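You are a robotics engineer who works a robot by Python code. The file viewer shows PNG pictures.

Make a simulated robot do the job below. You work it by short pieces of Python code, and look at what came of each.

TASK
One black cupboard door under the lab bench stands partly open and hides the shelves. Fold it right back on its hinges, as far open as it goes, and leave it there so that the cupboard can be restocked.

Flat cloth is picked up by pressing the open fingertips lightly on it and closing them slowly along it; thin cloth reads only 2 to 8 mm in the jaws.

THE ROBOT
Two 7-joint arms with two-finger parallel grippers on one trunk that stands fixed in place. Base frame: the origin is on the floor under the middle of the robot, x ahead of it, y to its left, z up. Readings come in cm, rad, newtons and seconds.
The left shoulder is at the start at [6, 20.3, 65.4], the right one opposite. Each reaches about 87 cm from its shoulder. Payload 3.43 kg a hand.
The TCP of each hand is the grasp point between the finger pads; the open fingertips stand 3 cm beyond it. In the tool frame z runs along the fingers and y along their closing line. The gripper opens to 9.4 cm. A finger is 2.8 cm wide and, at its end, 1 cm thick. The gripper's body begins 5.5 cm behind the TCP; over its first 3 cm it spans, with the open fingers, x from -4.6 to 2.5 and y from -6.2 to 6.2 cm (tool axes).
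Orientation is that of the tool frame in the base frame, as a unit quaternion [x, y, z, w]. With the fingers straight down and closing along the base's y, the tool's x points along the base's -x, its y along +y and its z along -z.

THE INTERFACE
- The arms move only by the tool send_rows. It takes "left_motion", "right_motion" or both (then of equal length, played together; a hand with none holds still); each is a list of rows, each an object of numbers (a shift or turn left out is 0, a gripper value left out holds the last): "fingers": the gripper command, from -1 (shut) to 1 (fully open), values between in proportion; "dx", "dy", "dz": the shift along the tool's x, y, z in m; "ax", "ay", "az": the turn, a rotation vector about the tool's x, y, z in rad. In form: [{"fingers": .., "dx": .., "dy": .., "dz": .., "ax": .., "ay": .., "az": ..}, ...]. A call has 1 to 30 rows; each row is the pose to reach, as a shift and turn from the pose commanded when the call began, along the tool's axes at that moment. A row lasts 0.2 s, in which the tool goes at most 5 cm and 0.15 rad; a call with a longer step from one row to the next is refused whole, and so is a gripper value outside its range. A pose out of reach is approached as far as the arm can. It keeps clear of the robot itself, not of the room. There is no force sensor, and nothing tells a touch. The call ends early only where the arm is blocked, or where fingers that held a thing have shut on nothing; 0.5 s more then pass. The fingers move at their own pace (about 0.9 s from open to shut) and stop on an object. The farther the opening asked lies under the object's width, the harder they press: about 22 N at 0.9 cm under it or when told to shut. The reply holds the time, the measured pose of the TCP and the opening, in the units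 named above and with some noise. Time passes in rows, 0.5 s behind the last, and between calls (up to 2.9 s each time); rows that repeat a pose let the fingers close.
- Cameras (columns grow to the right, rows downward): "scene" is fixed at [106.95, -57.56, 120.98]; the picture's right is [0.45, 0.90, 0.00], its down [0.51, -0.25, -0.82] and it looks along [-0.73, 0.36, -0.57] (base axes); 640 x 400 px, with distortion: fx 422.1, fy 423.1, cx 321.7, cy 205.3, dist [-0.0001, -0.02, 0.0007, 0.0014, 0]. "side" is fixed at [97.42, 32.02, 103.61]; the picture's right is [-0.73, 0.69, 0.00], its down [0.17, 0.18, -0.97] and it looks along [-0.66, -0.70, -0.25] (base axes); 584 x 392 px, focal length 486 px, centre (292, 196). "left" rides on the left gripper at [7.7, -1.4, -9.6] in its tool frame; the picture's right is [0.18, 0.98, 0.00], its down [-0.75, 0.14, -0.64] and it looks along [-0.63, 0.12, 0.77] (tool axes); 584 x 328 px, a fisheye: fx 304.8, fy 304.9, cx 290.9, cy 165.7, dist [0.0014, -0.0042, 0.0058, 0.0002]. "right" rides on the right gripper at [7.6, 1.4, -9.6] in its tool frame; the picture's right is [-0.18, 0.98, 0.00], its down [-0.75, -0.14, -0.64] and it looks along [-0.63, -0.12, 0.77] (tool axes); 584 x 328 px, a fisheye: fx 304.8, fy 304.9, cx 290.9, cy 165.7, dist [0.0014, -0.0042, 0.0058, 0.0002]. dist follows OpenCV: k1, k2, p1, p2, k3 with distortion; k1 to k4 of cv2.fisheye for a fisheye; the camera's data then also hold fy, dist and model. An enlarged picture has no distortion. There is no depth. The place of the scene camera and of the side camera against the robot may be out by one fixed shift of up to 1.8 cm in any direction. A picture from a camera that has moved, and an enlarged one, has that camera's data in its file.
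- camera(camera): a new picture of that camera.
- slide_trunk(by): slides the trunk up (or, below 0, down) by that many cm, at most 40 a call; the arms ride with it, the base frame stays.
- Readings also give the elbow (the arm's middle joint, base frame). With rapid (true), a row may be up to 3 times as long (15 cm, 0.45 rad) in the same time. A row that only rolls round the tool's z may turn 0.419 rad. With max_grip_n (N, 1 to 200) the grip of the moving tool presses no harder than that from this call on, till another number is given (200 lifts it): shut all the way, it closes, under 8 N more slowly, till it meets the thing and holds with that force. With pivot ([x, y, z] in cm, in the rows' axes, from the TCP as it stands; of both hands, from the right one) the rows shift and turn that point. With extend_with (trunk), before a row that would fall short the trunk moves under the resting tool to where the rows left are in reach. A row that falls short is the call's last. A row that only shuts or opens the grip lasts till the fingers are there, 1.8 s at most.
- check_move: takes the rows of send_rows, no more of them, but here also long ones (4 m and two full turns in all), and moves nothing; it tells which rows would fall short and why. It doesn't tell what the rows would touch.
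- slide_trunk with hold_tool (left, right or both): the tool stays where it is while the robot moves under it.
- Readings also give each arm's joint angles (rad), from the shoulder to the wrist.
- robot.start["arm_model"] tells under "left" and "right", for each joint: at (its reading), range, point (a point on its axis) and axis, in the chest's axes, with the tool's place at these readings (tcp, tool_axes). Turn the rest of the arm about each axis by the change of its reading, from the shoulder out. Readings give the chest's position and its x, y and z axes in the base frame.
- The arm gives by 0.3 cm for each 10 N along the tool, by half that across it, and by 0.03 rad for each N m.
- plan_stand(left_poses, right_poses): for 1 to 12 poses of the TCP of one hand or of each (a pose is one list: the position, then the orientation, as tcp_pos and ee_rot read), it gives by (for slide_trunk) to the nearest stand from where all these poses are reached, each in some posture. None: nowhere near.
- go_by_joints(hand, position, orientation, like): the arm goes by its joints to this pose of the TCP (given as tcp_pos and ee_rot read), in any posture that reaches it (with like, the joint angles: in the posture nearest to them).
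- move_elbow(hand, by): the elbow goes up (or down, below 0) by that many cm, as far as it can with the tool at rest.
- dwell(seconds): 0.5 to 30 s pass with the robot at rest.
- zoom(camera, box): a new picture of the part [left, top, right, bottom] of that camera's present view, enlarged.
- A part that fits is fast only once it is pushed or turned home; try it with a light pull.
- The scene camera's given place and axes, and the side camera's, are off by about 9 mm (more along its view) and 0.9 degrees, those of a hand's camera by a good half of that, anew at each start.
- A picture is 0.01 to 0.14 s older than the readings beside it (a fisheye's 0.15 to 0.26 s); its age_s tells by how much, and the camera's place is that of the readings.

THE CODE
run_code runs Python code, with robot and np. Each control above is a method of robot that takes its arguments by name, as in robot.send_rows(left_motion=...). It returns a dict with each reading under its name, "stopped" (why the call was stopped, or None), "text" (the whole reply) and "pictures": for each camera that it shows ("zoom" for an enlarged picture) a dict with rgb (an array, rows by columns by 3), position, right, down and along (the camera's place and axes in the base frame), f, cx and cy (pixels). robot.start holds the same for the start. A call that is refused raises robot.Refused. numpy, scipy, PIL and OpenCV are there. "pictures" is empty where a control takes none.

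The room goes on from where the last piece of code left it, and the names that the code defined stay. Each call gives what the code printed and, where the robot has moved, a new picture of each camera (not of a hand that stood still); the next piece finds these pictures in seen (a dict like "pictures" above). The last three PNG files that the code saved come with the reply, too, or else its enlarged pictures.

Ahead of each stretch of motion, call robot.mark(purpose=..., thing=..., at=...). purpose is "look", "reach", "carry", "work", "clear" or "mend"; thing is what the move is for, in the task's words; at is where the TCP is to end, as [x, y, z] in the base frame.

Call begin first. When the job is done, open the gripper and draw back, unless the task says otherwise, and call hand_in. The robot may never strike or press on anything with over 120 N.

Request:
begin()

```text
The code runs in /workdir/runs/start0.
time_s: 0.0
left_tcp_pos: [31.21, -2.63, 94.7]
left_ee_rot: [0.0, 1.0, 0.0, -0.001]
left_grip_width: 9.4
left_joint angles: [-1.021, 0.346, -0.042, 1.086, -0.195, 1.997, 0.923]
left_elbow: [13.91, 18.77, 99.14]
right_tcp_pos: [23.2, -30.3, 94.65]
right_ee_rot: [0.001, 1.0, 0.002, 0.0]
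right_grip_width: 9.39
right_joint angles: [0.625, -0.463, 0.485, 1.48, -0.148, 2.009, -0.244]
right_elbow: [-3.16, -23.01, 98.59]
trunk travel left (down, up): [-20.9, 4.1]
chest position: [-0.05, -0.03, 65.3]
chest axes: [[1.0, -0.0002, -0.001], [0.0002, 1.0, 0.0007], [0.001, -0.0007, 1.0]]
at 0 s; pictures: scene, right, left, side
```

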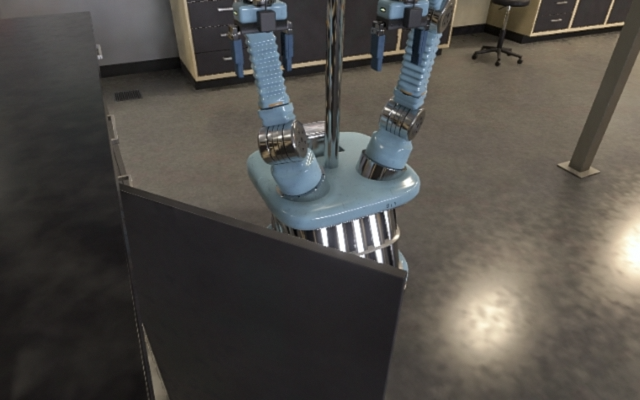

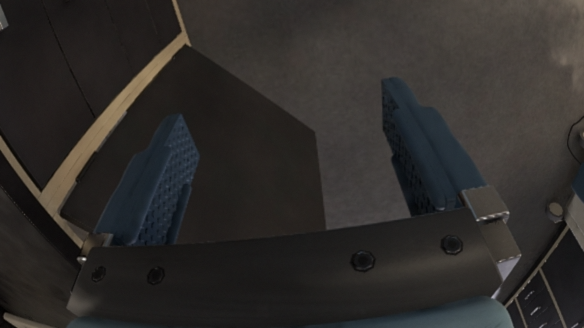

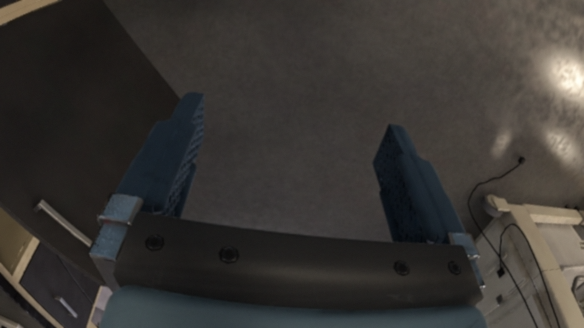

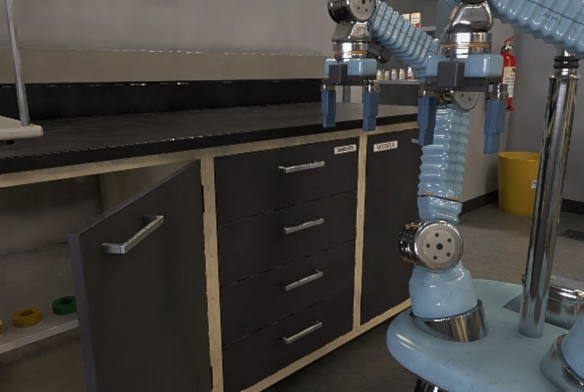

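```python
import pprint
s=robot.start
for k,v in s.items():
    if k not in('pictures','text'): print(k,v)
for c,p in s['pictures'].items():
    print(c,{k:v for k,v in p.items() if k!='rgb'})
from PIL import Image
for c in ['scene','side']:
    im=Image.fromarray(s['pictures'][c]['rgb']); 
    a=np.array(im).astype(float)/255
    Image.fromarray((a**0.6*255).astype(np.uint8)).resize((im.width*2,im.height*2),Image.LANCZOS).save(c+'.png')
```

```text
stopped None
time_s 0.0
left_tcp_pos [31.21, -2.63, 94.7]
left_ee_rot [0.0, 1.0, 0.0, -0.001]
left_grip_width 9.4
left_joint angles [-1.021, 0.346, -0.042, 1.086, -0.195, 1.997, 0.923]
left_elbow [13.91, 18.77, 99.14]
right_tcp_pos [23.2, -30.3, 94.65]
right_ee_rot [0.001, 1.0, 0.002, 0.0]
right_grip_width 9.39
right_joint angles [0.625, -0.463, 0.485, 1.48, -0.148, 2.009, -0.244]
right_elbow [-3.16, -23.01, 98.59]
trunk travel left (down, up) [-20.9, 4.1]
chest position [-0.05, -0.03, 65.3]
chest axes [[1.0, -0.0002, -0.001], [0.0002, 1.0, 0.0007], [0.001, -0.0007, 1.0]]
arm_model {'left': {'at': [-1.02067, 0.34575, -0.04224, 1.08612, -0.19583, 1.99666, 0.92328], 'range': [[-2.25147, 2.25147], [-1.46608, 2.05949], [-2.56563, 2.56563], [0.03491, 2.56563], [-2.86234, 2.86234], [-2.00713, 2.00713], [-3.00197, 3.00197]], 'point': [[5.95, 14.77, -15.1], [5.93, 20.33, 0.1], [7.75, 20.86, 10.22], [13.9, 19.02, 33.65], [19.14, 13.27, 41.11], [30.96, -2.38, 50.03], [30.97, -2.38, 43.03]], 'axis': [[-0.001, 0.3436, 0.9391], [0.8526, 0.491, -0.1787], [-0.1761, -0.052, -0.983], [0.8311, 0.5272, -0.1768], [-0.5488, 0.7262, -0.4141], [0.7977, 0.603, 0.0004], [-0.001, 0.0007, 1.0]], 'slides': [False, False, False, False, False, False, False], 'tcp': [30.98, -2.39, 29.53], 'tool_axes': [[-1.0, 0.0002, -0.001], [0.0002, 1.0, -0.0007], [0.001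, -0.0007, -1.0]]}, 'right': {'at': [0.62413, -0.46269, 0.48485, 1.48039, -0.1487, 2.00922, -0.24452], 'range': [[-2.25147, 2.25147], [-1.46608, 2.05949], [-2.56563, 2.56563], [0.03491, 2.56563], [-2.86234, 2.86234], [-2.00713, 2.00713], [-3.00197, 3.00197]], 'point': [[5.95, -14.69, -15.08], [5.93, -20.23, 0.13], [2.19, -20.86, 9.7], [-3.19, -23.12, 33.29], [4.08, -25.49, 40.87], [23.0, -30.21, 50.04], [23.01, -30.22, 43.04]], 'axis': [[0.001, 0.3422, -0.9396], [0.5841, 0.7625, 0.2783], [-0.3632, -0.0611, 0.9297], [0.1785, 0.9748, 0.1338], [0.878, -0.2192, 0.4256], [0.2424, 0.9702, -0.0002], [0.0012, -0.0005, -1.0]], 'slides': [False, False, False, False, False, False, False], 'tcp': [23.02, -30.22, 29.54], 'tool_axes': [[-1.0, 0.0002, -0.0012], [0.0002, 1.0, -0.0005], [0.0012, -0.0005, -1.0]]}}
scene {'position': array([106.95, -57.56, 120.98]), 'right': array([0.445 , 0.8955, 0.    ]), 'down': array([ 0.5126, -0.2548, -0.82  ]), 'along': array([-0.7343,  0.3649, -0.5724]), 'f': 422.1, 'cx': 321.7, 'cy': 205.3, 'fy': 423.1, 'dist': array([-0.0001, -0.02  ,  0.0007,  0.0014,  0.    ]), 'model': 'radial', 'age_s': 0.091}
right {'position': array([ 15.61, -29.06, 104.09]), 'right': array([1.831e-01, 9.831e-01, 7.000e-04]), 'down': array([ 0.7544, -0.141 ,  0.6411]), 'along': array([ 0.6303, -0.1169, -0.7675]), 'f': 304.8, 'cx': 290.9, 'cy': 165.7, 'fy': 304.9, 'dist': array([ 0.0014, -0.0042,  0.0058,  0.0002]), 'model': 'fisheye', 'age_s': 0.189}
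left {'position': array([ 23.58,  -4.  , 104.39]), 'right': array([-1.848e-01,  9.828e-01, -4.000e-04]), 'down': array([0.7545, 0.1421, 0.6408]), 'along': array([ 0.6297,  0.1181, -0.7678]), 'f': 304.8, 'cx': 290.9, 'cy': 165.7, 'fy': 304.9, 'dist': array([ 0.0014, -0.0042,  0.0058,  0.0002]), 'model': 'fisheye', 'age_s': 0.184}
side {'position': array([ 97.42,  32.02, 103.61]), 'right': array([-0.7278,  0.6858,  0.    ]), 'down': array([ 0.1716,  0.1821, -0.9682]), 'along': array([-0.664 , -0.7046, -0.2502]), 'f': 485.5, 'cx': 292.0, 'cy': 196.0, 'age_s': 0.106}
at 0 s; pictures: scene.png, side.png
```

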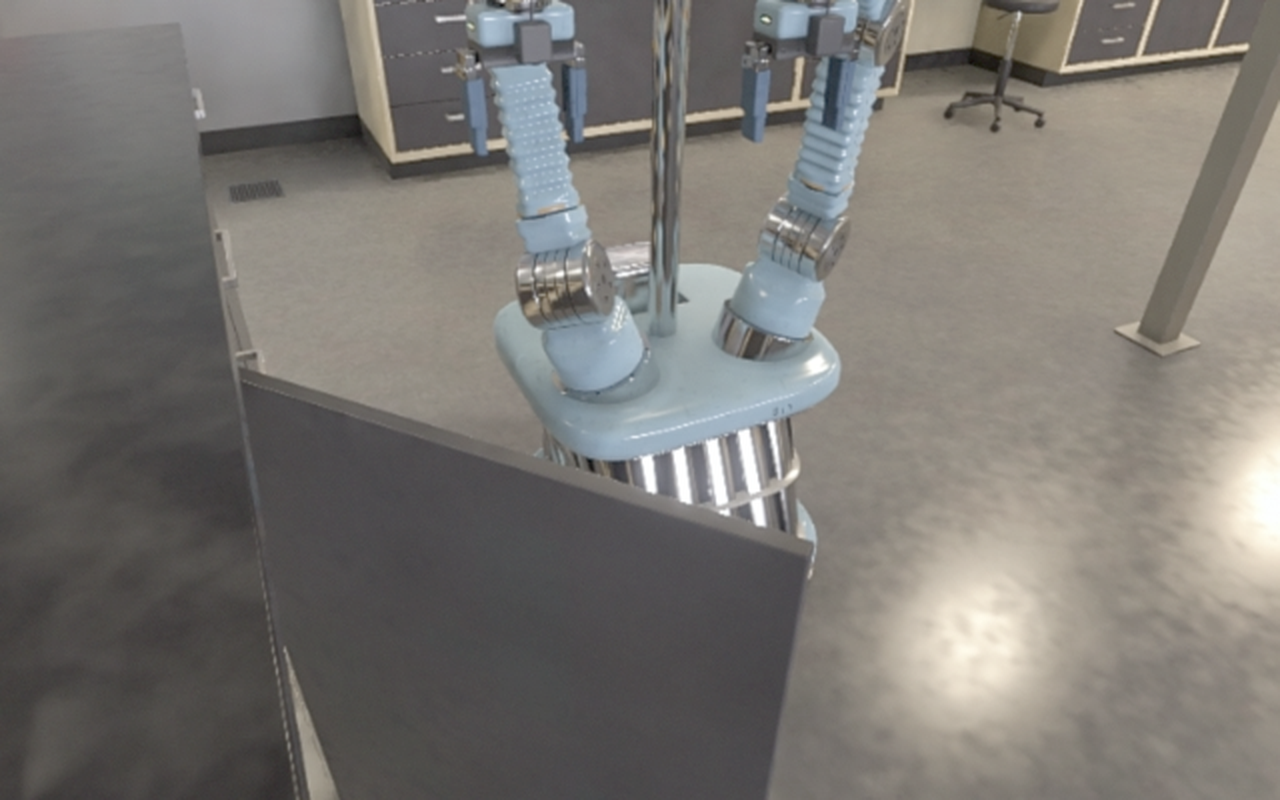

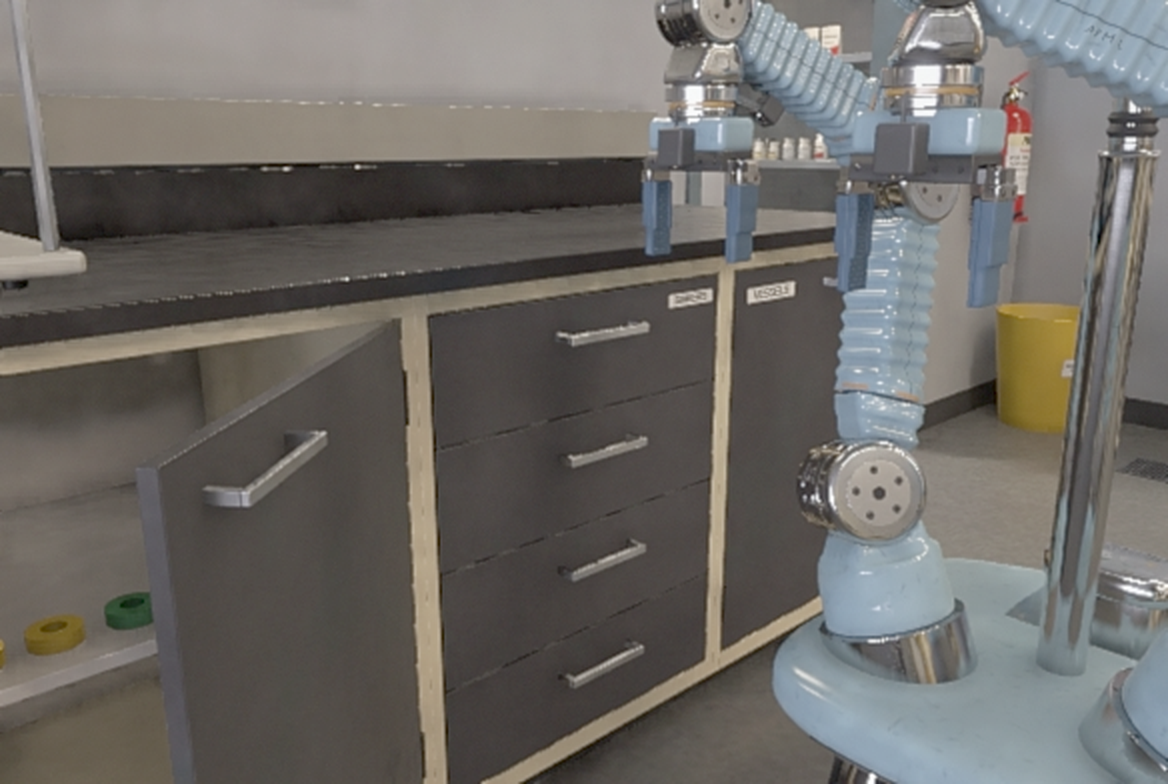

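```python
import cv2
def bright(rgb,g=0.6):
    return ((rgb.astype(float)/255)**g*255).astype(np.uint8)
Z={}
def zm(name,cam,box,g=0.6):
    r=robot.zoom(camera=cam,box=box); p=r['pictures']['zoom']; Z[name]=p
    Image.fromarray(bright(p['rgb'],g)).save(name+'.png')
    print(name,p['rgb'].shape,{k:v for k,v in p.items() if k!='rgb'})
    return p
zm('sideA','side',[40,190,190,290])
zm('sideB','side',[150,130,270,230])
zm('sceneA','scene',[90,140,190,220])
```

```text
sideA (392, 584, 3) {'position': array([ 97.42,  32.02, 103.61]), 'right': array([-0.7278,  0.6858,  0.    ]), 'down': array([ 0.1716,  0.1821, -0.9682]), 'along': array([-0.664 , -0.7046, -0.2502]), 'f': 1890.4, 'cx': 981.1, 'cy': 24.7, 'age_s': 0.106}
sideB (392, 584, 3) {'position': array([ 97.42,  32.02, 103.61]), 'right': array([-0.7278,  0.6858,  0.    ]), 'down': array([ 0.1716,  0.1821, -0.9682]), 'along': array([-0.664 , -0.7046, -0.2502]), 'f': 1903.4, 'cx': 613.4, 'cy': 258.7, 'age_s': 0.106}
sceneA (397, 640, 3) {'position': array([106.95, -57.56, 120.98]), 'right': array([0.445 , 0.8955, 0.    ]), 'down': array([ 0.5126, -0.2548, -0.82  ]), 'along': array([-0.7343,  0.3649, -0.5724]), 'f': 2089.4, 'cx': 1222.5, 'cy': 324.1, 'age_s': 0.091}
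at 0 s; pictures: sideA.png, sideB.png, sceneA.png
```

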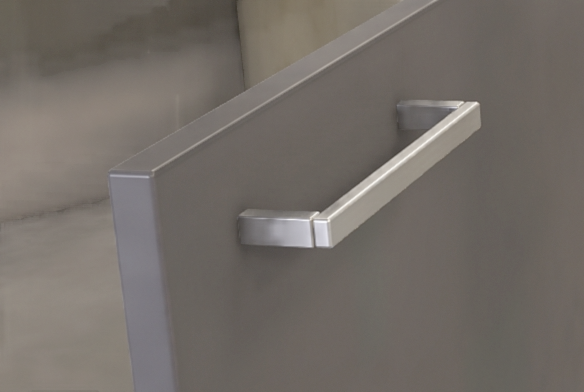

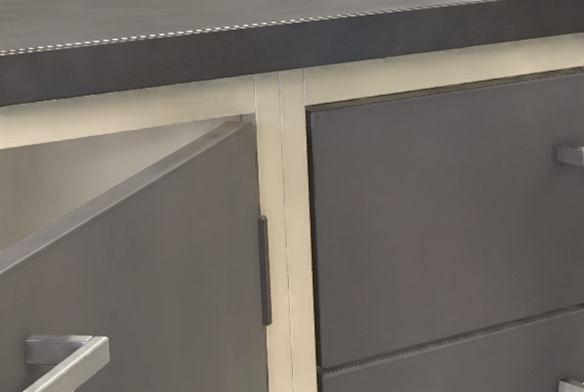

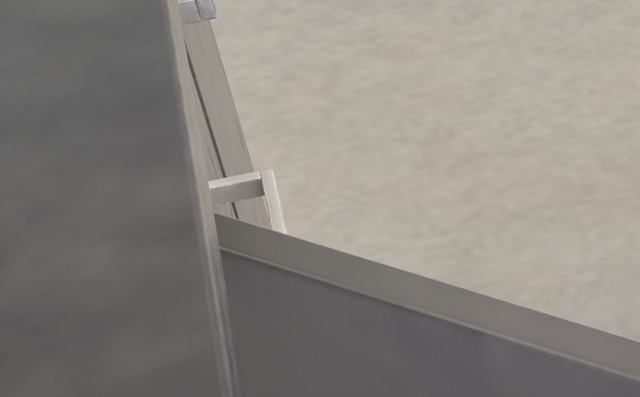

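```python
zm('sceneB','scene',[350,240,450,310])
for c in ['left','right']:
    im=s['pictures'][c]['rgb']
    Image.fromarray(bright(im,0.5)).resize((im.shape[1]*2,im.shape[0]*2),Image.LANCZOS).save(c+'.png')
```

```text
sceneB (397, 640, 3) {'position': array([106.95, -57.56, 120.98]), 'right': array([0.445 , 0.8955, 0.    ]), 'down': array([ 0.5126, -0.2548, -0.82  ]), 'along': array([-0.7343,  0.3649, -0.5724]), 'f': 2396.5, 'cx': -124.0, 'cy': -196.1, 'age_s': 0.091}
at 0 s; pictures: sceneB.png, left.png, right.png
```

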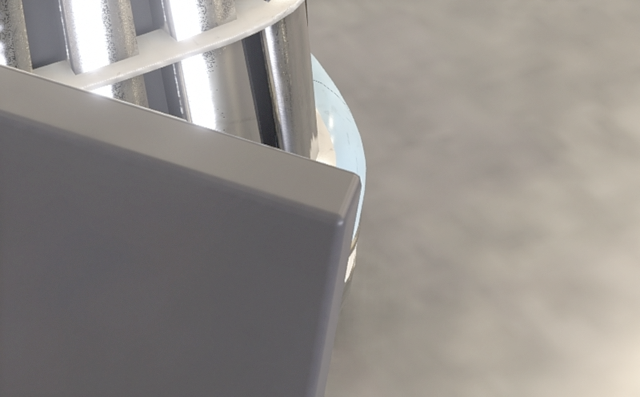

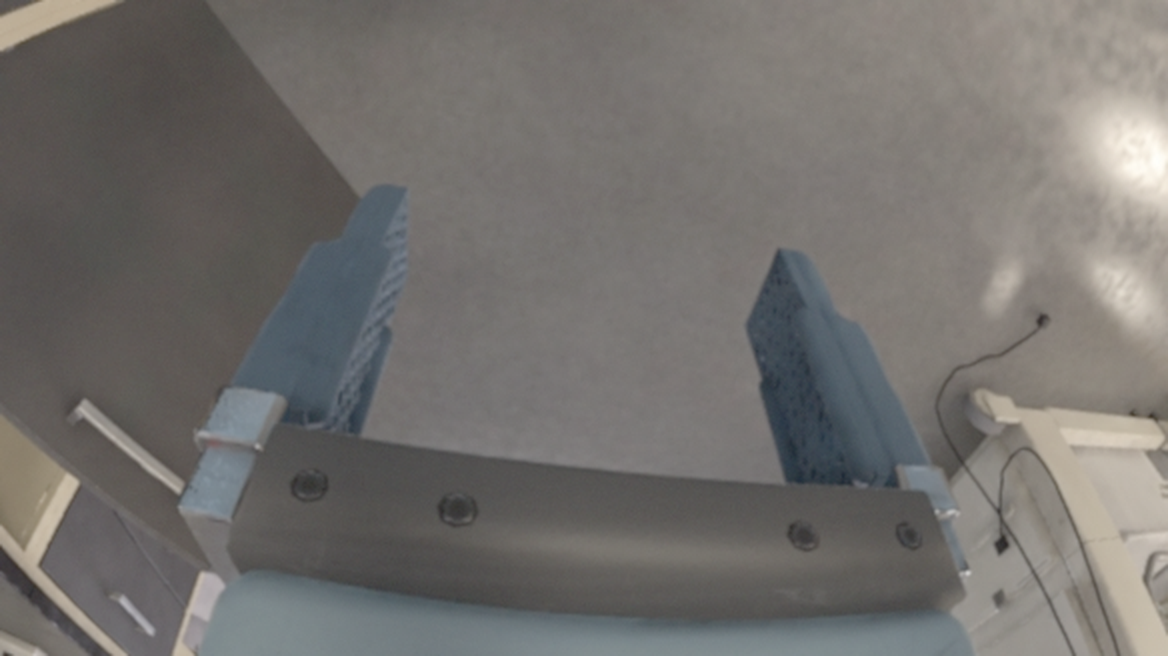

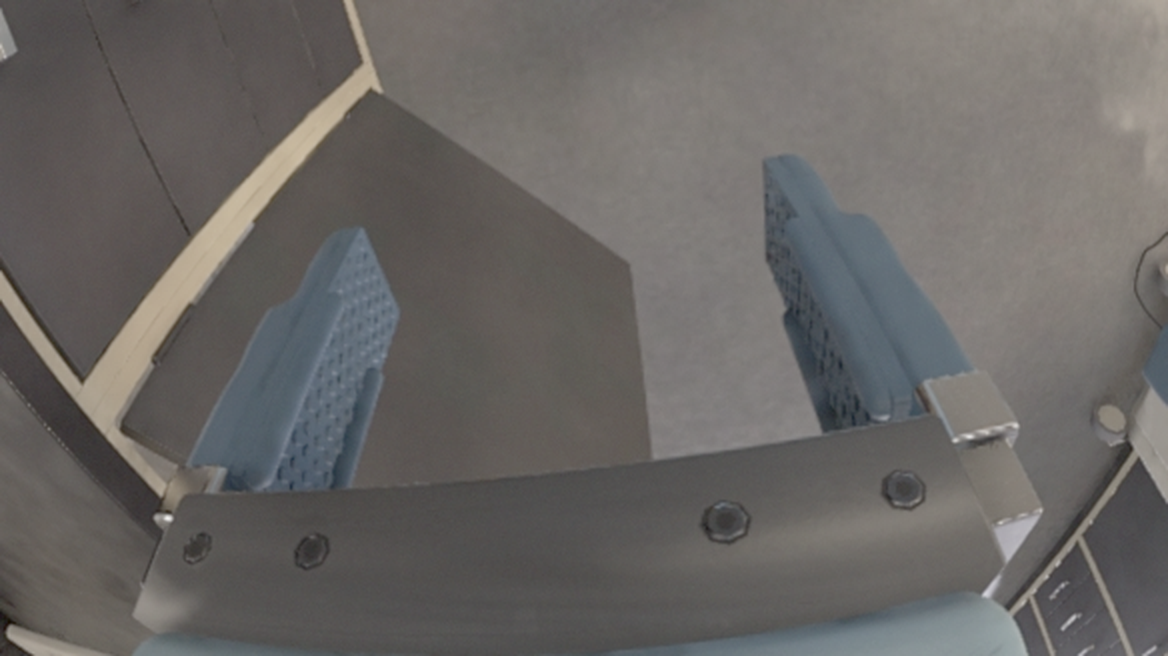

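```python
def ray(p,u,v):
    f=p['f'];fy=p.get('fy',f)
    m=p.get('model')
    if m=='fisheye':
        K=np.array([[f,0,p['cx']],[0,fy,p['cy']],[0,0,1.]])
        x=(u-p['cx'])/f;y=(v-p['cy'])/fy; td=np.hypot(x,y);k=p['dist'];t=td
        for _ in range(20): t=td/(1+k[0]*t**2+k[1]*t**4+k[2]*t**6+k[3]*t**8)
        d=np.array([np.sin(t)*x/td,np.sin(t)*y/td,np.cos(t)])
    elif m=='radial':
        K=np.array([[f,0,p['cx']],[0,fy,p['cy']],[0,0,1.]])
        x,y=cv2.undistortPoints(np.array([[[u,v]]],float),K,np.array(p['dist']))[0,0]; d=np.array([x,y,1])
    else: d=np.array([(u-p['cx'])/f,(v-p['cy'])/fy,1])
    w=d[0]*np.array(p['right'])+d[1]*np.array(p['down'])+d[2]*np.array(p['along'])
    return np.array(p['position'],float),w/np.linalg.norm(w)
def proj(p,X):
    d=np.array(X,float)-p['position']; c=np.array([d@p['right'],d@p['down'],d@p['along']])
    f=p['f'];fy=p.get('fy',f);m=p.get('model')
    if m=='fisheye':
        r=np.hypot(c[0],c[1]);t=np.arctan2(r,c[2]);k=p['dist'];td=t*(1+k[0]*t**2+k[1]*t**4+k[2]*t**6+k[3]*t**8)
        return np.array([f*td*c[0]/r+p['cx'],fy*td*c[1]/r+p['cy']])
    if m=='radial':
        K=np.array([[f,0,p['cx']],[0,fy,p['cy']],[0,0,1.]])
        return cv2.projectPoints(c[None],np.zeros(3),np.zeros(3),K,np.array(p['dist']))[0][0,0]
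    return np.array([f*c[0]/c[2]+p['cx'],fy*c[1]/c[2]+p['cy']])
def tri(*rs):
    A=np.zeros((3,3));b=np.zeros(3)
    for o,d in rs:
        M=np.eye(3)-np.outer(d,d);A+=M;b+=M@o
    X=np.linalg.solve(A,b)
    return X.round(2),[round(float(np.linalg.norm(np.cross(X-o,d))),2) for o,d in rs]
def atz(r,z):
    o,d=r;return (o+d*(z-o[2])/d[2]).round(2)
P=s['pictures']
print('free outer top',tri(ray(Z['sideA'],153,173),ray(Z['sceneB'],360,176)))
print('free inner top',tri(ray(Z['sideA'],108,173),ray(Z['sceneB'],343,217)))
print('hinge outer top',tri(ray(Z['sideB'],252,123),ray(P['right'],60,214)))
print('handle inner post',tri(ray(Z['sideA'],478,103),ray(P['left'],42,200)))
for z in (78,79,80,81,82):
  print(z,atz(ray(Z['sceneA'],215,213),z),atz(ray(Z['sceneA'],640,343),z),atz(ray(Z['sceneB'],360,176),z),atz(ray(Z['sideB'],252,123),z),atz(ray(Z['sideA'],153,173),z),atz(ray(P['right'],60,214),z))
```

```text
free outer top (array([ 76.52, -30.24,  83.16]), [0.07, 0.07])
free inner top (array([ 77.51, -31.38,  83.17]), [0.15, 0.15])
hinge outer top (array([ 35.76, -65.12,  82.83]), [0.02, 0.02])
handle inner post (array([ 59.6 , -39.15,  79.35]), [0.76, 0.76])
78 [ 27.61 -61.9   78.  ] [ 43.67 -49.19  78.  ] [ 72.26 -26.47  78.  ] [ 21.36 -87.82  78.  ] [ 71.37 -45.77  78.  ] [ 40.32 -73.27  78.  ]
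79 [ 29.46 -61.8   79.  ] [ 45.14 -49.38  79.  ] [ 73.06 -27.19  79.  ] [ 24.33 -83.14  79.  ] [ 72.39 -42.74  79.  ] [ 39.37 -71.58  79.  ]
80 [ 31.3 -61.7  80. ] [ 46.61 -49.58  80.  ] [ 73.87 -27.91  80.  ] [ 27.3  -78.46  80.  ] [ 73.41 -39.7   80.  ] [ 38.42 -69.89  80.  ]
81 [ 33.15 -61.59  81.  ] [ 48.08 -49.77  81.  ] [ 74.68 -28.64  81.  ] [ 30.27 -73.78  81.  ] [ 74.42 -36.66  81.  ] [ 37.47 -68.19  81.  ]
82 [ 34.99 -61.49  82.  ] [ 49.56 -49.97  82.  ] [ 75.48 -29.36  82.  ] [ 33.24 -69.1   82.  ] [ 75.44 -33.62  82.  ] [ 36.53 -66.5   82.  ]
at 0 s; pictures: none, as the robot has not moved
```

```python
for uv in [(215,158),(358,137),(367,135),(415,128)]:
    print(uv,atz(ray(P['side'],*uv),83.1))
for uv in [(306,107),(583,66),(0,148),(255,112)]:
    print(uv,atz(ray(Z['sideB'],*uv),83.3))
for z in (88,89,90):
  print(z,[atz(ray(P['scene'],*uv),z) for uv in [(90,12),(118,185),(146,399)]],[atz(ray(Z['sideB'],*uv),z) for uv in [(0,54),(440,5)]])
zm('sideC','side',[190,130,440,392])
zm('sideD','side',[370,200,584,392])
zm('sceneC','scene',[220,100,440,300])
```

```text
(215, 158) [ 31.33 -65.3   83.1 ]
(358, 137) [-23.87 -66.01  83.1 ]
(367, 135) [-29.9  -67.14  83.1 ]
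(415, 128) [-58.73 -67.56  83.1 ]
(306, 107) [ 31.67 -65.39  83.3 ]
(583, 66) [  8.03 -65.94  83.3 ]
(0, 148) [ 51.39 -66.05  83.3 ]
(255, 112) [ 34.93 -66.05  83.3 ]
88 [array([-99.31, -59.88,  88.  ]), array([ 46.63, -61.05,  88.  ]), array([ 83.14, -61.96,  88.  ])] [array([ 49.56, -68.99,  88.  ]), array([ 17.46, -69.94,  88.  ])]
89 [array([-93.05, -59.81,  89.  ]), array([ 48.46, -60.94,  89.  ]), array([ 83.86, -61.83,  89.  ])] [array([ 52.62, -62.52,  89.  ]), array([ 22.58, -63.41,  89.  ])]
90 [array([-86.8 , -59.74,  90.  ]), array([ 50.29, -60.84,  90.  ]), array([ 84.58, -61.7 ,  90.  ])] [array([ 55.69, -56.04,  90.  ]), array([ 27.71, -56.88,  90.  ])]
sideC (392, 584, 3) {'position': array([ 97.42,  32.02, 103.61]), 'right': array([-0.7278,  0.6858,  0.    ]), 'down': array([ 0.1716,  0.1821, -0.9682]), 'along': array([-0.664 , -0.7046, -0.2502]), 'f': 726.5, 'cx': 257.6, 'cy': 98.7, 'age_s': 0.106}
sideD (392, 584, 3) {'position': array([ 97.42,  32.02, 103.61]), 'right': array([-0.7278,  0.6858,  0.    ]), 'down': array([ 0.1716,  0.1821, -0.9682]), 'along': array([-0.664 , -0.7046, -0.2502]), 'f': 991.3, 'cx': -12.2, 'cy': -8.2, 'age_s': 0.106}
sceneC (397, 640, 3) {'position': array([106.95, -57.56, 120.98]), 'right': array([0.445 , 0.8955, 0.    ]), 'down': array([ 0.5126, -0.2548, -0.82  ]), 'along': array([-0.7343,  0.3649, -0.5724]), 'f': 838.6, 'cx': 303.7, 'cy': 209.0, 'age_s': 0.091}
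at 0 s; pictures: sideC.png, sideD.png, sceneC.png
```

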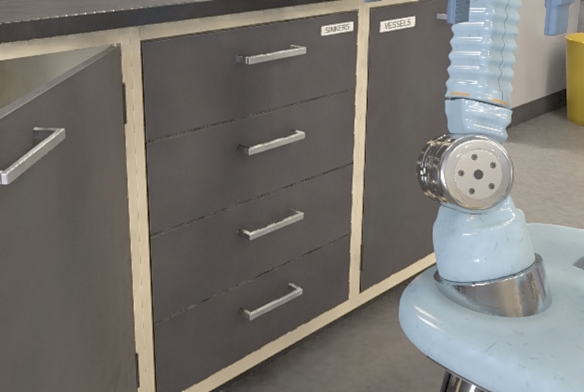

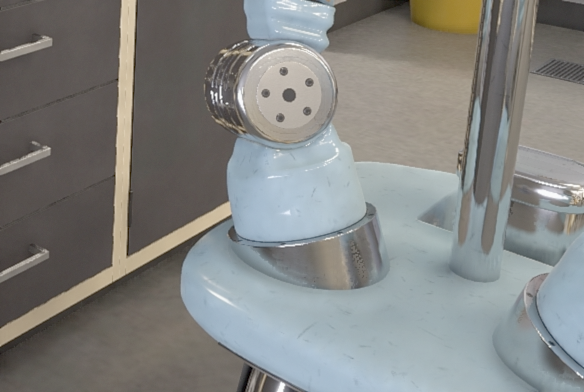

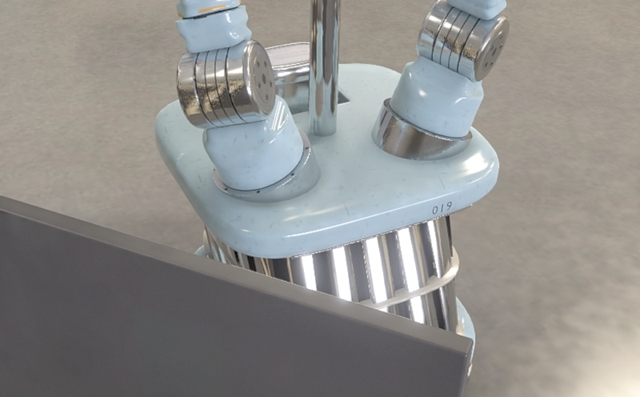

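```python
zm('rA','right',[30,130,150,240],0.5)
zm('rB','right',[150,15,230,75],0.5)
zm('sideE','side',[290,0,430,140])
```

```text
rA (584, 584, 3) {'position': array([ 15.61, -29.06, 104.09]), 'right': array([1.831e-01, 9.831e-01, 7.000e-04]), 'down': array([ 0.7544, -0.141 ,  0.6411]), 'along': array([ 0.6303, -0.1169, -0.7675]), 'f': 852.7, 'cx': 1009.3, 'cy': 215.4, 'age_s': 0.189}
rB (584, 584, 3) {'position': array([ 15.61, -29.06, 104.09]), 'right': array([1.831e-01, 9.831e-01, 7.000e-04]), 'down': array([ 0.7544, -0.141 ,  0.6411]), 'along': array([ 0.6303, -0.1169, -0.7675]), 'f': 1719.9, 'cx': 942.7, 'cy': 1063.3, 'age_s': 0.189}
sideE (392, 584, 3) {'position': array([ 97.42,  32.02, 103.61]), 'right': array([-0.7278,  0.6858,  0.    ]), 'down': array([ 0.1716,  0.1821, -0.9682]), 'along': array([-0.664 , -0.7046, -0.2502]), 'f': 1359.5, 'cx': 101.6, 'cy': 548.8, 'age_s': 0.106}
at 0 s; pictures: rA.png, rB.png, sideE.png
```

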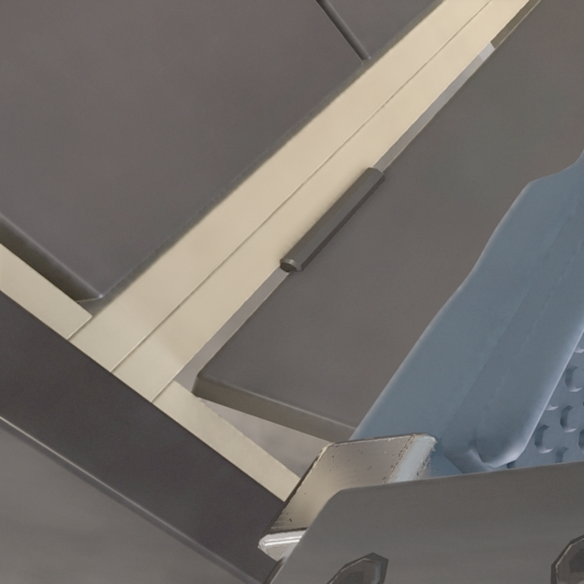

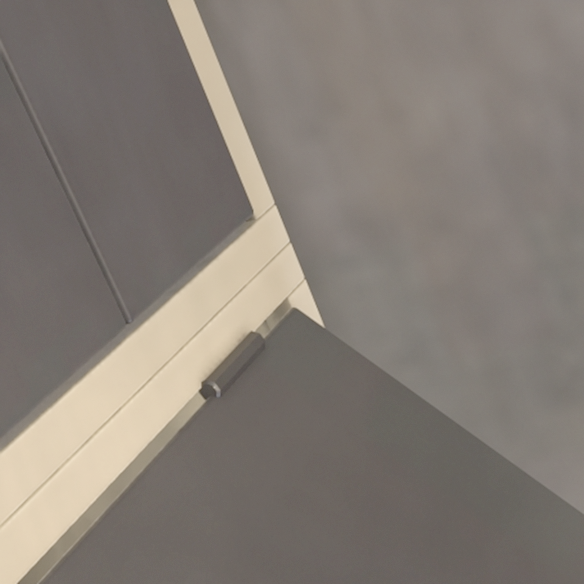

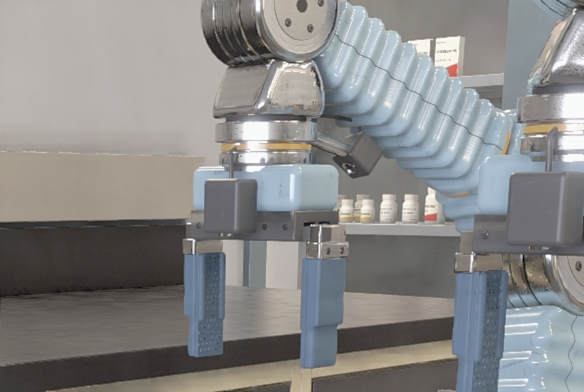

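```python
zm('sceneD','scene',[210,0,440,100])
zm('sideF','side',[400,60,520,170])
zm('sideG','side',[0,0,200,200])
```

```text
sceneD (397, 640, 3) {'position': array([106.95, -57.56, 120.98]), 'right': array([0.445 , 0.8955, 0.    ]), 'down': array([ 0.5126, -0.2548, -0.82  ]), 'along': array([-0.7343,  0.3649, -0.5724]), 'f': 1171.8, 'cx': 311.5, 'cy': 579.6, 'age_s': 0.091}
sideF (392, 584, 3) {'position': array([ 97.42,  32.02, 103.61]), 'right': array([-0.7278,  0.6858,  0.    ]), 'down': array([ 0.1716,  0.1821, -0.9682]), 'along': array([-0.664 , -0.7046, -0.2502]), 'f': 1730.3, 'cx': -306.7, 'cy': 484.7, 'age_s': 0.106}
sideG (392, 584, 3) {'position': array([ 97.42,  32.02, 103.61]), 'right': array([-0.7278,  0.6858,  0.    ]), 'down': array([ 0.1716,  0.1821, -0.9682]), 'along': array([-0.664 , -0.7046, -0.2502]), 'f': 951.7, 'cx': 572.3, 'cy': 384.2, 'age_s': 0.106}
at 0 s; pictures: sceneD.png, sideF.png, sideG.png
```

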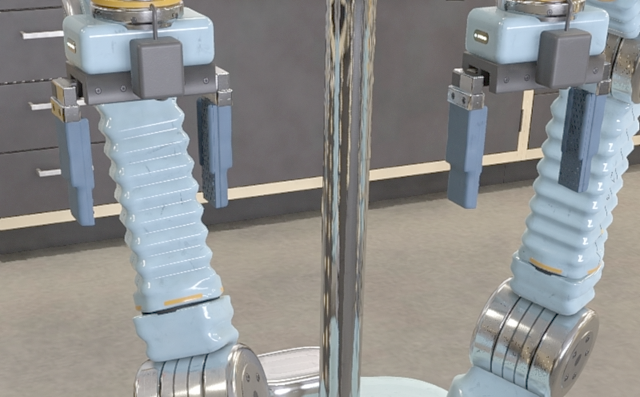

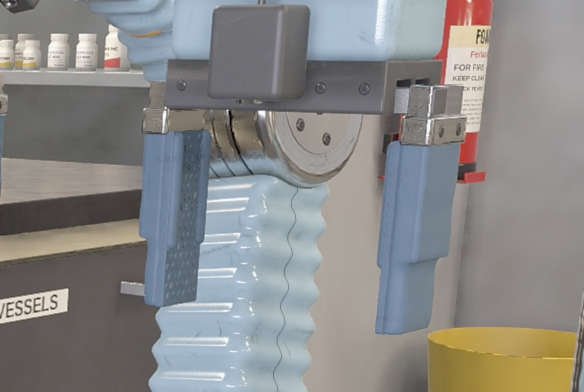

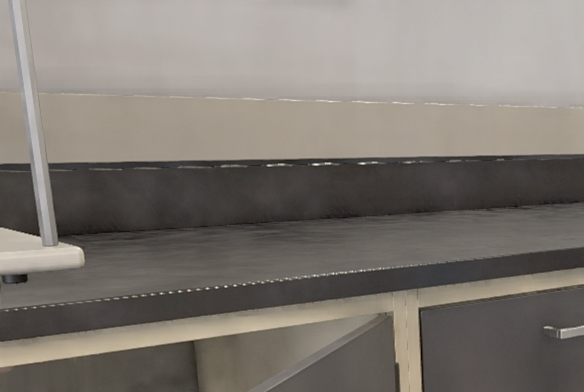

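```python
from scipy.optimize import least_squares
from scipy.spatial.transform import Rotation as Rot
camof={'sideA':'side','sideB':'side','sideC':'side','sideD':'side','sideE':'side','sideF':'side','sideG':'side','sceneA':'scene','sceneB':'scene','sceneC':'scene','sceneD':'scene','rA':'right','rB':'right','right':'right','scene':'scene','side':'side'}
V=dict(Z);V.update(P)
def corr(p,c):
    q={k:v for k,v in p.items()};R=Rot.from_rotvec(c[3:]).as_matrix()
    q['position']=p['position']+c[:3]
    for k in('right','down','along'):q[k]=R@p[k]
    return q
def res(x):
    C={'side':x[0:6],'scene':x[6:12],'right':x[12:18]}
    hx,hy,th,L,zt,zb,t,off,r0,k1,k2,k3,k4,dx,dy,dz=x[18:]
    u=np.array([np.cos(th),np.sin(th),0]);n=np.array([-np.sin(th),np.cos(th),0]);H=np.array([hx,hy,0]);ez=np.array([0,0,1.])
    D=lambda r,nn,z:H+r*u+nn*n+z*ez
    r=[]
    def ob(v,X,uv,sig):
        p=corr(V[v],C[camof[v]]);r.extend((proj(p,X)-uv)/sig)
    def ln(v,A,B,uv,sig):
        p=corr(V[v],C[camof[v]]);o,d=ray(p,*uv);nn=np.cross(A-o,B-o);nn/=np.linalg.norm(nn);r.append(nn@d*p['f']/sig)
    ob('sideE',[23.2,-35.5,91.65],(205,356),2);ob('sideE',[23.2,-25.1,91.65],(318,366),2)
    ob('sideF',[31.21,-7.83,91.7],(170,303),3);ob('sideF',[31.21,2.57,91.7],(402,330),3)
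    ob('sceneD',[23.2,-35.5,91.65],(82,221),2);ob('sceneD',[23.2,-25.1,91.65],(215,203),2)
    ob('sceneD',[31.21,-7.83,91.7],(462,203),2);ob('sceneD',[31.21,2.57,91.7],(574,188),2)
    ob('sideA',D(L,-off,zt),(153,173),2);ob('sceneB',D(L,-off,zt),(361,176),2)
    ob('sideA',D(L,-off-t,zt),(108,173),2);ob('sceneB',D(L,-off-t,zt),(343,217),2)
    ob('sideB',D(0,0,k1),(262,217),2);ob('rA',D(0,0,k1),(289,265),2)
    ob('sideB',D(0,0,k2),(267,324),2);ob('rA',D(0,0,k2),(376,174),3)
    ob('rB',D(0,0,k3),(208,391),2);ob('sideC',D(0,0,k3),(137,354),2);ob('rB',D(0,0,k4),(257,338),3)
    ob('sideB',D(r0,-off,zt),(252,123),3);ob('rA',D(r0,-off,zt),(197,376),2)
    ob('sideB',[dx,dy,dz],(309,111),3);ob('rA',[dx,dy,dz],(103,297),3)
    ob('rB',D(r0,-off,zb),(294,308),2);ob('right',D(L,-off,zb),(314.5,131.5),1)
    for v,uv in [('sceneA',(215,213)),('sceneA',(640,343)),('sceneB',(0,65)),('rA',(355,428))]: ln(v,D(0,-off,zt),D(L,-off,zt),uv,2)
    ln('side',D(L,-off-t,zb),D(L,-off-t,zt),(86,391),1)
    ln('scene',D(L,-off,zb),D(L,-off,zt),(384,399),1)
    ln('right',D(L,-off,zb),D(L,-off,zt),(325.5,228),1)
    for k,sp,sr in(('side',0.9,0.01),('scene',0.9,0.01),('right',0.3,0.006)):
        r.extend(C[k][:3]/sp);r.extend(C[k][3:]/sr)
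    return np.array(r)
x0=np.r_[np.zeros(18),35.5,-64,0.68,53.5,83,12,1.8,0.3,0.3,77,70,25,18,31,-65,83]
f=least_squares(res,x0);x=f.x
sd=np.sqrt(np.diag(np.linalg.inv(f.jac.T@f.jac)))
print(x[:18].reshape(3,6).round(3))
for n_,a,b in zip('hx,hy,th,L,zt,zb,t,off,r0,k1,k2,k3,k4,dx,dy,dz'.split(','),x[18:],sd[18:]):print(n_,round(a,3),round(b,3))
print(np.degrees(x[20]),f.fun.round(1))
CC={'side':x[0:6],'scene':x[6:12],'right':x[12:18]}
sc=corr(Z['sceneC'],CC['scene']);sdD=corr(Z['sideD'],CC['side'])
for z in (44,46,48):
  print(z,[atz(ray(sc,*uv),z)[:2].tolist() for uv in [(156,125),(180,180),(215,230),(260,248),(400,215),(495,170)]],[atz(ray(sdD,*uv),z)[:2].tolist() for uv in [(230,222),(182,280),(215,335),(300,385)]])
print(atz(ray(corr(Z['sideG'],CC['side']),14,282),89))
```

```text
[[ 0.505  0.354 -0.627 -0.    -0.001 -0.003]
 [ 0.065 -0.504 -0.786  0.008 -0.013  0.008]
 [ 0.071  0.242  0.046  0.007 -0.003  0.004]]
hx 35.603 0.229
hy -64.762 0.315
th 0.698 0.005
L 53.466 0.332
zt 82.2 0.16
zb 13.491 0.622
t 1.522 0.063
off 0.264 0.171
r0 0.217 0.08
k1 76.261 0.194
k2 69.444 0.224
k3 26.724 0.495
k4 19.41 0.654
dx 31.615 0.246
dy -64.943 0.36
dz 82.143 0.219
39.97350465868196 [-0.2 -0.6 -0.4  0.6  0.1 -0.1  0.3  0.3  0.4 -0.1 -0.2 -0.1  0.4  0.4
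 -0.3 -0.3 -0.8  0.4 -0.1 -0.8  0.4 -0.4  0.   0.7 -0.1 -0.1  0.1 -0.
  0.  -0.2 -0.2 -0.6 -0.   0.1 -0.1  0.3  0.1  0.1 -0.1 -0.5  0.3 -0.5
  0.5  0.8 -0.2  0.5  0.  -0.2  0.1  0.5 -0.4  0.1 -0.  -0.7 -1.  -0.2
  0.4  0.6  0.4 -0.7 -0.  -0.1 -0.3  0.1 -0.6 -0.9  0.8 -1.3  0.8  0.2
  0.8  0.2  1.1 -0.6  0.6]
44 [[-23.93, -23.08], [-4.89, -25.1], [10.34, -24.82], [17.26, -20.42], [18.83, 2.64], [14.44, 24.0]] [[-1.5, -28.69], [14.08, -24.71], [20.3, -16.17], [21.31, -6.1]]
46 [[-20.49, -24.0], [-1.95, -25.96], [12.88, -25.69], [19.61, -21.41], [21.14, 1.04], [16.87, 21.84]] [[1.87, -26.62], [16.92, -22.78], [22.93, -14.52], [23.91, -4.8]]
48 [[-17.05, -24.92], [0.99, -26.83], [15.42, -26.57], [21.97, -22.4], [23.46, -0.55], [19.3, 19.69]] [[5.24, -24.55], [19.76, -20.84], [25.56, -12.87], [26.51, -3.49]]
[ 73.26 -75.21  89.  ]
at 0 s; pictures: none, as the robot has not moved
```

```python
H=np.array([35.6,-64.76,0]);ZT=82.2;ez=np.array([0,0,1.])
def dpose(thd,r,z,ad,nn=-1.1):
    th=np.radians(thd);a=np.radians(ad)
    u=np.array([np.cos(th),np.sin(th),0]);n=np.array([-np.sin(th),np.cos(th),0])
    zt=np.sin(a)*u-np.cos(a)*ez
    return H+r*u+nn*n+z*ez,Rot.from_matrix(np.c_[np.cross(n,zt),n,zt])
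def mkrows(base,poses,fing=None):
    p0,R0=base;rows=[]
    for i,(p,R) in enumerate(poses):
        d=R0.inv().apply(p-p0)/100;a=(R0.inv()*R).as_rotvec()
        row=dict(dx=float(d[0]),dy=float(d[1]),dz=float(d[2]),ax=float(a[0]),ay=float(a[1]),az=float(a[2]))
        if fing is not None and fing[i] is not None: row['fingers']=float(fing[i])
        rows.append(row)
    return rows
cur=(np.array(s['right_tcp_pos']),Rot.from_quat(s['right_ee_rot']))
M=s['arm_model']['right']
def fk(q,chest=np.array(s['chest position'])):
    R=np.eye(3);t=np.zeros(3);pts=[]
    for i in range(7):
        p=np.array(M['point'][i]);a=np.array(M['axis'][i]);a/=np.linalg.norm(a)
        pts.append(R@p+t+chest)
        Ri=Rot.from_rotvec(a*(q[i]-M['at'][i])).as_matrix()
        t=t+R@(p-Ri@p);R=R@Ri
    return R@np.array(M['tcp'])+t+chest,Rot.from_matrix(R@np.array(M['tool_axes']).T),np.array(pts)
rng=np.array(M['range'])
def ik(pose,q0):
    def rr(q):
        p,R,_=fk(q);return np.r_[p-pose[0],30*(R*pose[1].inv()).as_rotvec(),0.05*(q-q0)]
    o=least_squares(rr,np.clip(q0,rng[:,0]+1e-3,rng[:,1]-1e-3),bounds=(rng[:,0],rng[:,1]));return o.x,np.linalg.norm(o.fun[:6])
for r,a in [(25,30),(28,30),(30,30),(28,35),(32,35),(35,35),(35,40)]:
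    g=dpose(40,r,81.8,a);pre=(g[0]-g[1].apply([0,0,7]),g[1])
    q,e=ik(pre,np.array(M['at']));q2,e2=ik(g,q)
    print(r,a,q.round(2),round(e,2),q2.round(2),round(e2,2))
    o=robot.check_move(right_motion=mkrows(cur,[pre,g]+[dpose(t,r,81.8,a) for t in (55,70,85,100)]));print('   ',o['text'])
```

```text
25 30 [ 0.58  0.62  0.44  0.22 -0.16  1.93 -1.12] 1.17 [ 0.68  0.52  0.45  0.67 -0.09  1.62 -1.11] 0.0
    right hand would fall short: row 1 (row 1: joint 6 at its end (1 is at the shoulder); short by 2.1 cm and 0.052 rad; another posture of the arm reaches the last pose; with extend_with the robot looks for a place from which the rows are in reach)
28 30 [ 0.52  0.64  0.41  0.22 -0.16  1.9  -1.08] 1.43 [ 0.59  0.57  0.42  0.6  -0.11  1.63 -1.07] 0.0
    right hand would fall short: row 1 (row 1: the arm is stretched; short by 2.5 cm and 0.052 rad; another posture of the arm reaches the last pose; with extend_with the robot looks for a place from which the rows are in reach)
30 30 [ 0.48  0.65  0.38  0.22 -0.15  1.88 -1.06] 1.66 [ 0.52  0.61  0.39  0.53 -0.12  1.65 -1.04] 0.0
    right hand would fall short: row 1, 2 (row 1: the arm is stretched; short by 3.0 cm and 0.07 rad; another posture of the arm reaches the last pose; with extend_with the robot looks for a place from which the rows are in reach)
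28 35 [ 0.58  0.65  0.5   0.22 -0.14  1.88 -1.08] 0.59 [ 0.69  0.53  0.52  0.7  -0.07  1.54 -1.08] 0.0
    right hand would fall short: row 1 (row 1: the arm is stretched; short by 1.1 cm and 0.017 rad; another posture of the arm reaches the last pose; with extend_with the robot looks for a place from which the rows are in reach)
32 35 [ 0.49  0.67  0.44  0.22 -0.12  1.83 -1.04] 1.01 [ 0.56  0.6   0.46  0.6  -0.09  1.56 -1.03] 0.0
    right hand would fall short: row 1 (row 1: the arm is stretched; short by 1.9 cm and 0.035 rad; another posture of the arm reaches the last pose; with extend_with the robot looks for a place from which the rows are in reach)
35 35 [ 0.44  0.69  0.47  0.22 -0.18  1.8  -1.  ] 1.45 [ 0.47  0.69  0.48  0.45 -0.16  1.6  -0.98] 0.0
    right hand would fall short: row 1, 2 (row 1: the arm is stretched; short by 2.7 cm and 0.052 rad; another posture of the arm reaches the last pose; with extend_with the robot looks for a place from which the rows are in reach)
35 40 [ 0.49  0.7   0.52  0.22 -0.13  1.77 -1.01] 0.46 [ 0.57  0.62  0.54  0.62 -0.08  1.47 -1.  ] 0.0
    right hand would fall short: row 1 (row 1: the arm is stretched; short by 0.8 cm and 0.017 rad; another posture of the arm reaches the last pose; with extend_with the robot looks for a place from which the rows are in reach)
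at 0 s; pictures: scene, side
```

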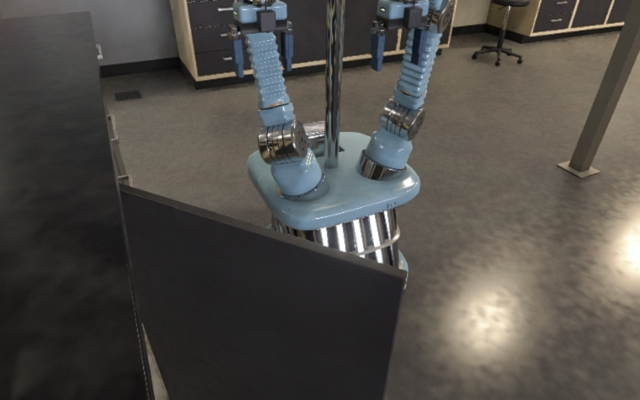

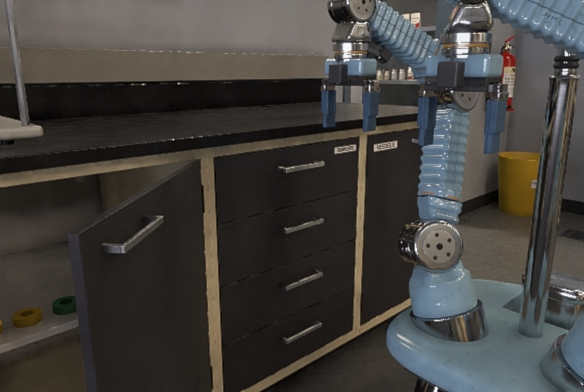

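```python
def lean(pose,thd,bd):
    th=np.radians(thd);u=np.array([np.cos(th),np.sin(th),0])
    return pose[0],Rot.from_rotvec(-u*np.radians(bd))*pose[1]
def interp(a,b,t):
    return a[0]+(b[0]-a[0])*t,a[1]*Rot.from_rotvec((a[1].inv()*b[1]).as_rotvec()*t)
def ease(n): 
    t=np.arange(1,n+1)/n;return t*t*(3-2*t)
pre=lean(dpose(40,26.5,87.8,33),40,14)
print(pre[0],pre[1].as_matrix().round(2))
g=dpose(40,28,81.7,33)
path=[interp(cur,pre,t) for t in ease(14)]
o=robot.check_move(right_motion=mkrows(cur,path+[interp(pre,g,t) for t in ease(5)]+[dpose(t,28,81.7,33) for t in (45,55,70,85,95,105)]));print(o['text'])
q=np.array(M['at'])
for ps in path[3::3]+[pre,g]+[dpose(t,28,81.7,33) for t in (45,55,70,85,95,105)]:
    q,e=ik(ps,q);pts=fk(q)[2];print(ps[0].round(1),q.round(2),round(e,2),pts[3].round(0),pts[5].round(0))
# handle
sa=corr(Z['sideA'],CC['side']);th=np.radians(40);u=np.array([np.cos(th),np.sin(th),0]);n=np.array([-np.sin(th),np.cos(th),0])
for uv in [(398,102),(240,212),(240,243)]:
    o_,d=ray(sa,*uv);t=(-0.26-(o_-H)@n)/(d@n);X=o_+t*d;print('handle foot',(X-H)@u,X[2])
```

```text
[ 56.60724411 -48.56877723  87.8       ] [[-0.56 -0.62  0.55]
 [-0.64  0.74  0.19]
 [-0.53 -0.24 -0.81]]
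every row is in reach
[ 29.8 -33.9  93.3] [ 0.6  -0.33  0.45  1.44 -0.18  1.82 -0.39] 0.0 [  0. -26.  99.] [ 27. -34. 114.]
[ 39.9 -39.4  91.2] [ 0.61 -0.12  0.4   1.31 -0.17  1.57 -0.66] 0.0 [  6. -30.  98.] [ 34. -40. 111.]
[ 50.  -44.9  89.2] [ 0.65  0.15  0.41  1.06 -0.12  1.43 -0.96] 0.0 [ 13. -35.  96.] [ 40. -48. 107.]
[ 56.1 -48.3  87.9] [ 0.63  0.38  0.44  0.76 -0.12  1.44 -1.15] 0.0 [ 20. -38.  91.] [ 45. -52. 105.]
[ 56.6 -48.6  87.8] [ 0.63  0.4   0.44  0.73 -0.12  1.45 -1.16] 0.0 [ 20. -39.  91.] [ 45. -53. 104.]
[ 57.8 -47.6  81.7] [ 0.63  0.54  0.44  0.67 -0.06  1.57 -1.08] 0.0 [ 23. -40.  88.] [ 49. -55.  99.]
[ 56.2 -45.7  81.7] [ 0.67  0.46  0.47  0.81 -0.02  1.54 -1.15] 0.0 [ 21. -40.  89.] [ 48. -54.  99.]
[ 52.6 -42.5  81.7] [ 0.75  0.34  0.51  1.03  0.05  1.54 -1.3 ] 0.0 [ 18. -39.  92.] [ 46. -52.  99.]
[ 46.2 -38.8  81.7] [ 0.83  0.18  0.52  1.27  0.16  1.6  -1.56] 0.0 [ 13. -37.  95.] [ 42. -49.  99.]
[ 39.1 -37.   81.7] [ 0.89  0.02  0.48  1.45  0.22  1.71 -1.88] 0.0 [ 10. -34.  97.] [ 38. -48.  99.]
[ 34.3 -36.8  81.7] [ 0.92 -0.07  0.43  1.55  0.21  1.81 -2.11] 0.0 [  8. -32.  98.] [ 35. -48.  99.]
[ 29.4 -37.4  81.7] [ 0.93 -0.14  0.36  1.61  0.15  1.9  -2.36] 0.0 [  6. -30.  98.] [ 32. -48.  99.]
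handle foot 33.986265978095794 78.84839805881705
handle foot 48.13069885856099 78.88795353077668
handle foot 48.35929894665945 77.76103793728961
at 0 s; pictures: scene, side
```

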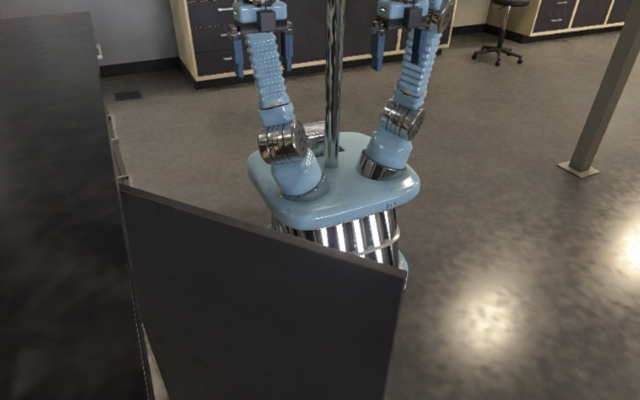

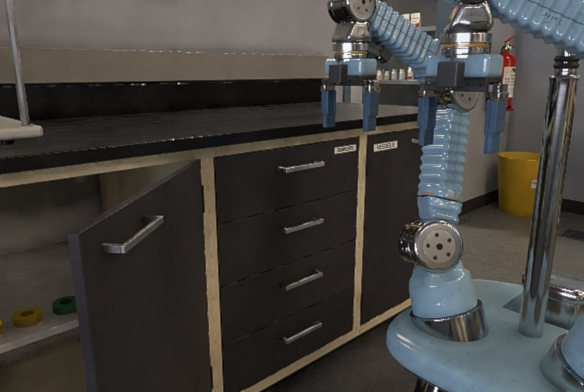

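```python
def show(o):
    print({k:o[k] for k in o if k.startswith('right') or k in('stopped','time_s','chest position')})
robot.mark(purpose='reach',thing='top edge of the black cupboard door',at=[float(v) for v in g[0].round(1)])
o=robot.send_rows(right_motion=mkrows(cur,path,[1-0.6*t for t in ease(14)]));show(o)
cur=pre
```

```text
{'stopped': None, 'time_s': 4.0, 'right_tcp_pos': [56.58, -48.49, 88.13], 'right_ee_rot': [-0.359, 0.882, -0.014, 0.305], 'right_grip_width': 6.7, 'right_joint angles': [0.562, 0.38, 0.316, 0.731, -0.045, 1.456, -1.189], 'right_elbow': [19.95, -37.86, 91.55], "right joints allow a turn about the tool's z of": [4.363, -1.92], 'chest position': [0.09, -0.02, 65.35]}
at 4 s; pictures: scene, right, side
```

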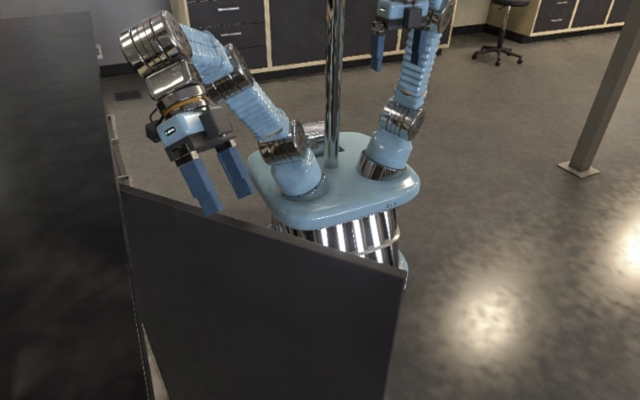

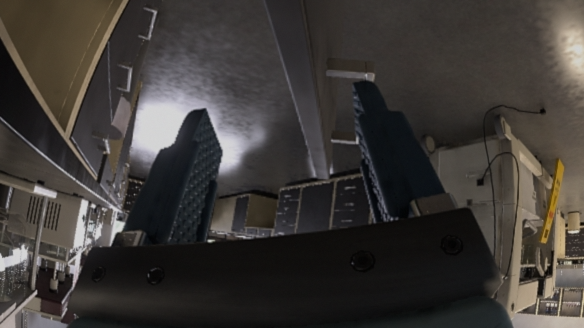

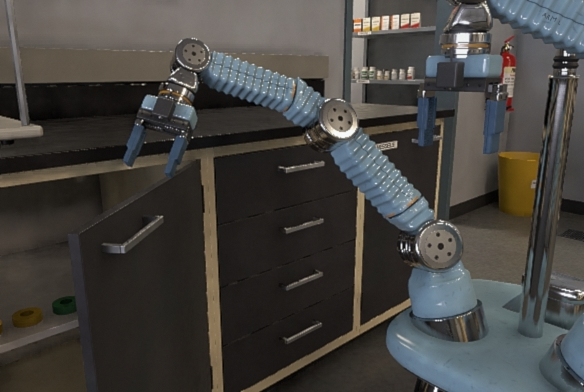

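```python
def D(thd,r,nn,z):
    th=np.radians(thd);return H+r*np.array([np.cos(th),np.sin(th),0])+nn*np.array([-np.sin(th),np.cos(th),0])+z*ez
def overlay(p,thd,name,sc=2,extra=[]):
    im=cv2.resize(bright(p['rgb'],0.55),None,fx=sc,fy=sc,interpolation=cv2.INTER_CUBIC)
    for nn in(-0.26,-1.9):
        for r in np.arange(0.3,53.6,2.66):
            uv=proj(p,D(thd,r,nn,ZT))*sc
            if np.abs(uv).max()<5000: cv2.circle(im,(int(uv[0]),int(uv[1])),2,(255,0,0),-1)
    for X in extra:
        uv=proj(p,X)*sc;cv2.circle(im,(int(uv[0]),int(uv[1])),2,(0,255,0),-1)
    Image.fromarray(im).save(name)
def tips(o):
    R=Rot.from_quat(o['right_ee_rot']);w=o['right_grip_width']/2+0.5
    return [np.array(o['right_tcp_pos'])+R.apply([0,sg*w,3]) for sg in(-1,1)]
overlay(seen['right'],40,'o1.png',extra=tips(o));overlay(corr(seen['scene'],CC['scene']),40,'o2.png',extra=tips(o));overlay(corr(seen['side'],CC['side']),40,'o3.png',extra=tips(o))
print(np.array(o['right_tcp_pos'])-cur[0],(Rot.from_quat(o['right_ee_rot'])*cur[1].inv()).as_rotvec())
```

```text
[-0.02724411  0.07877723  0.33      ] [-0.00159195 -0.00092218  0.00168279]
at 4 s; pictures: o1.png, o2.png, o3.png
```

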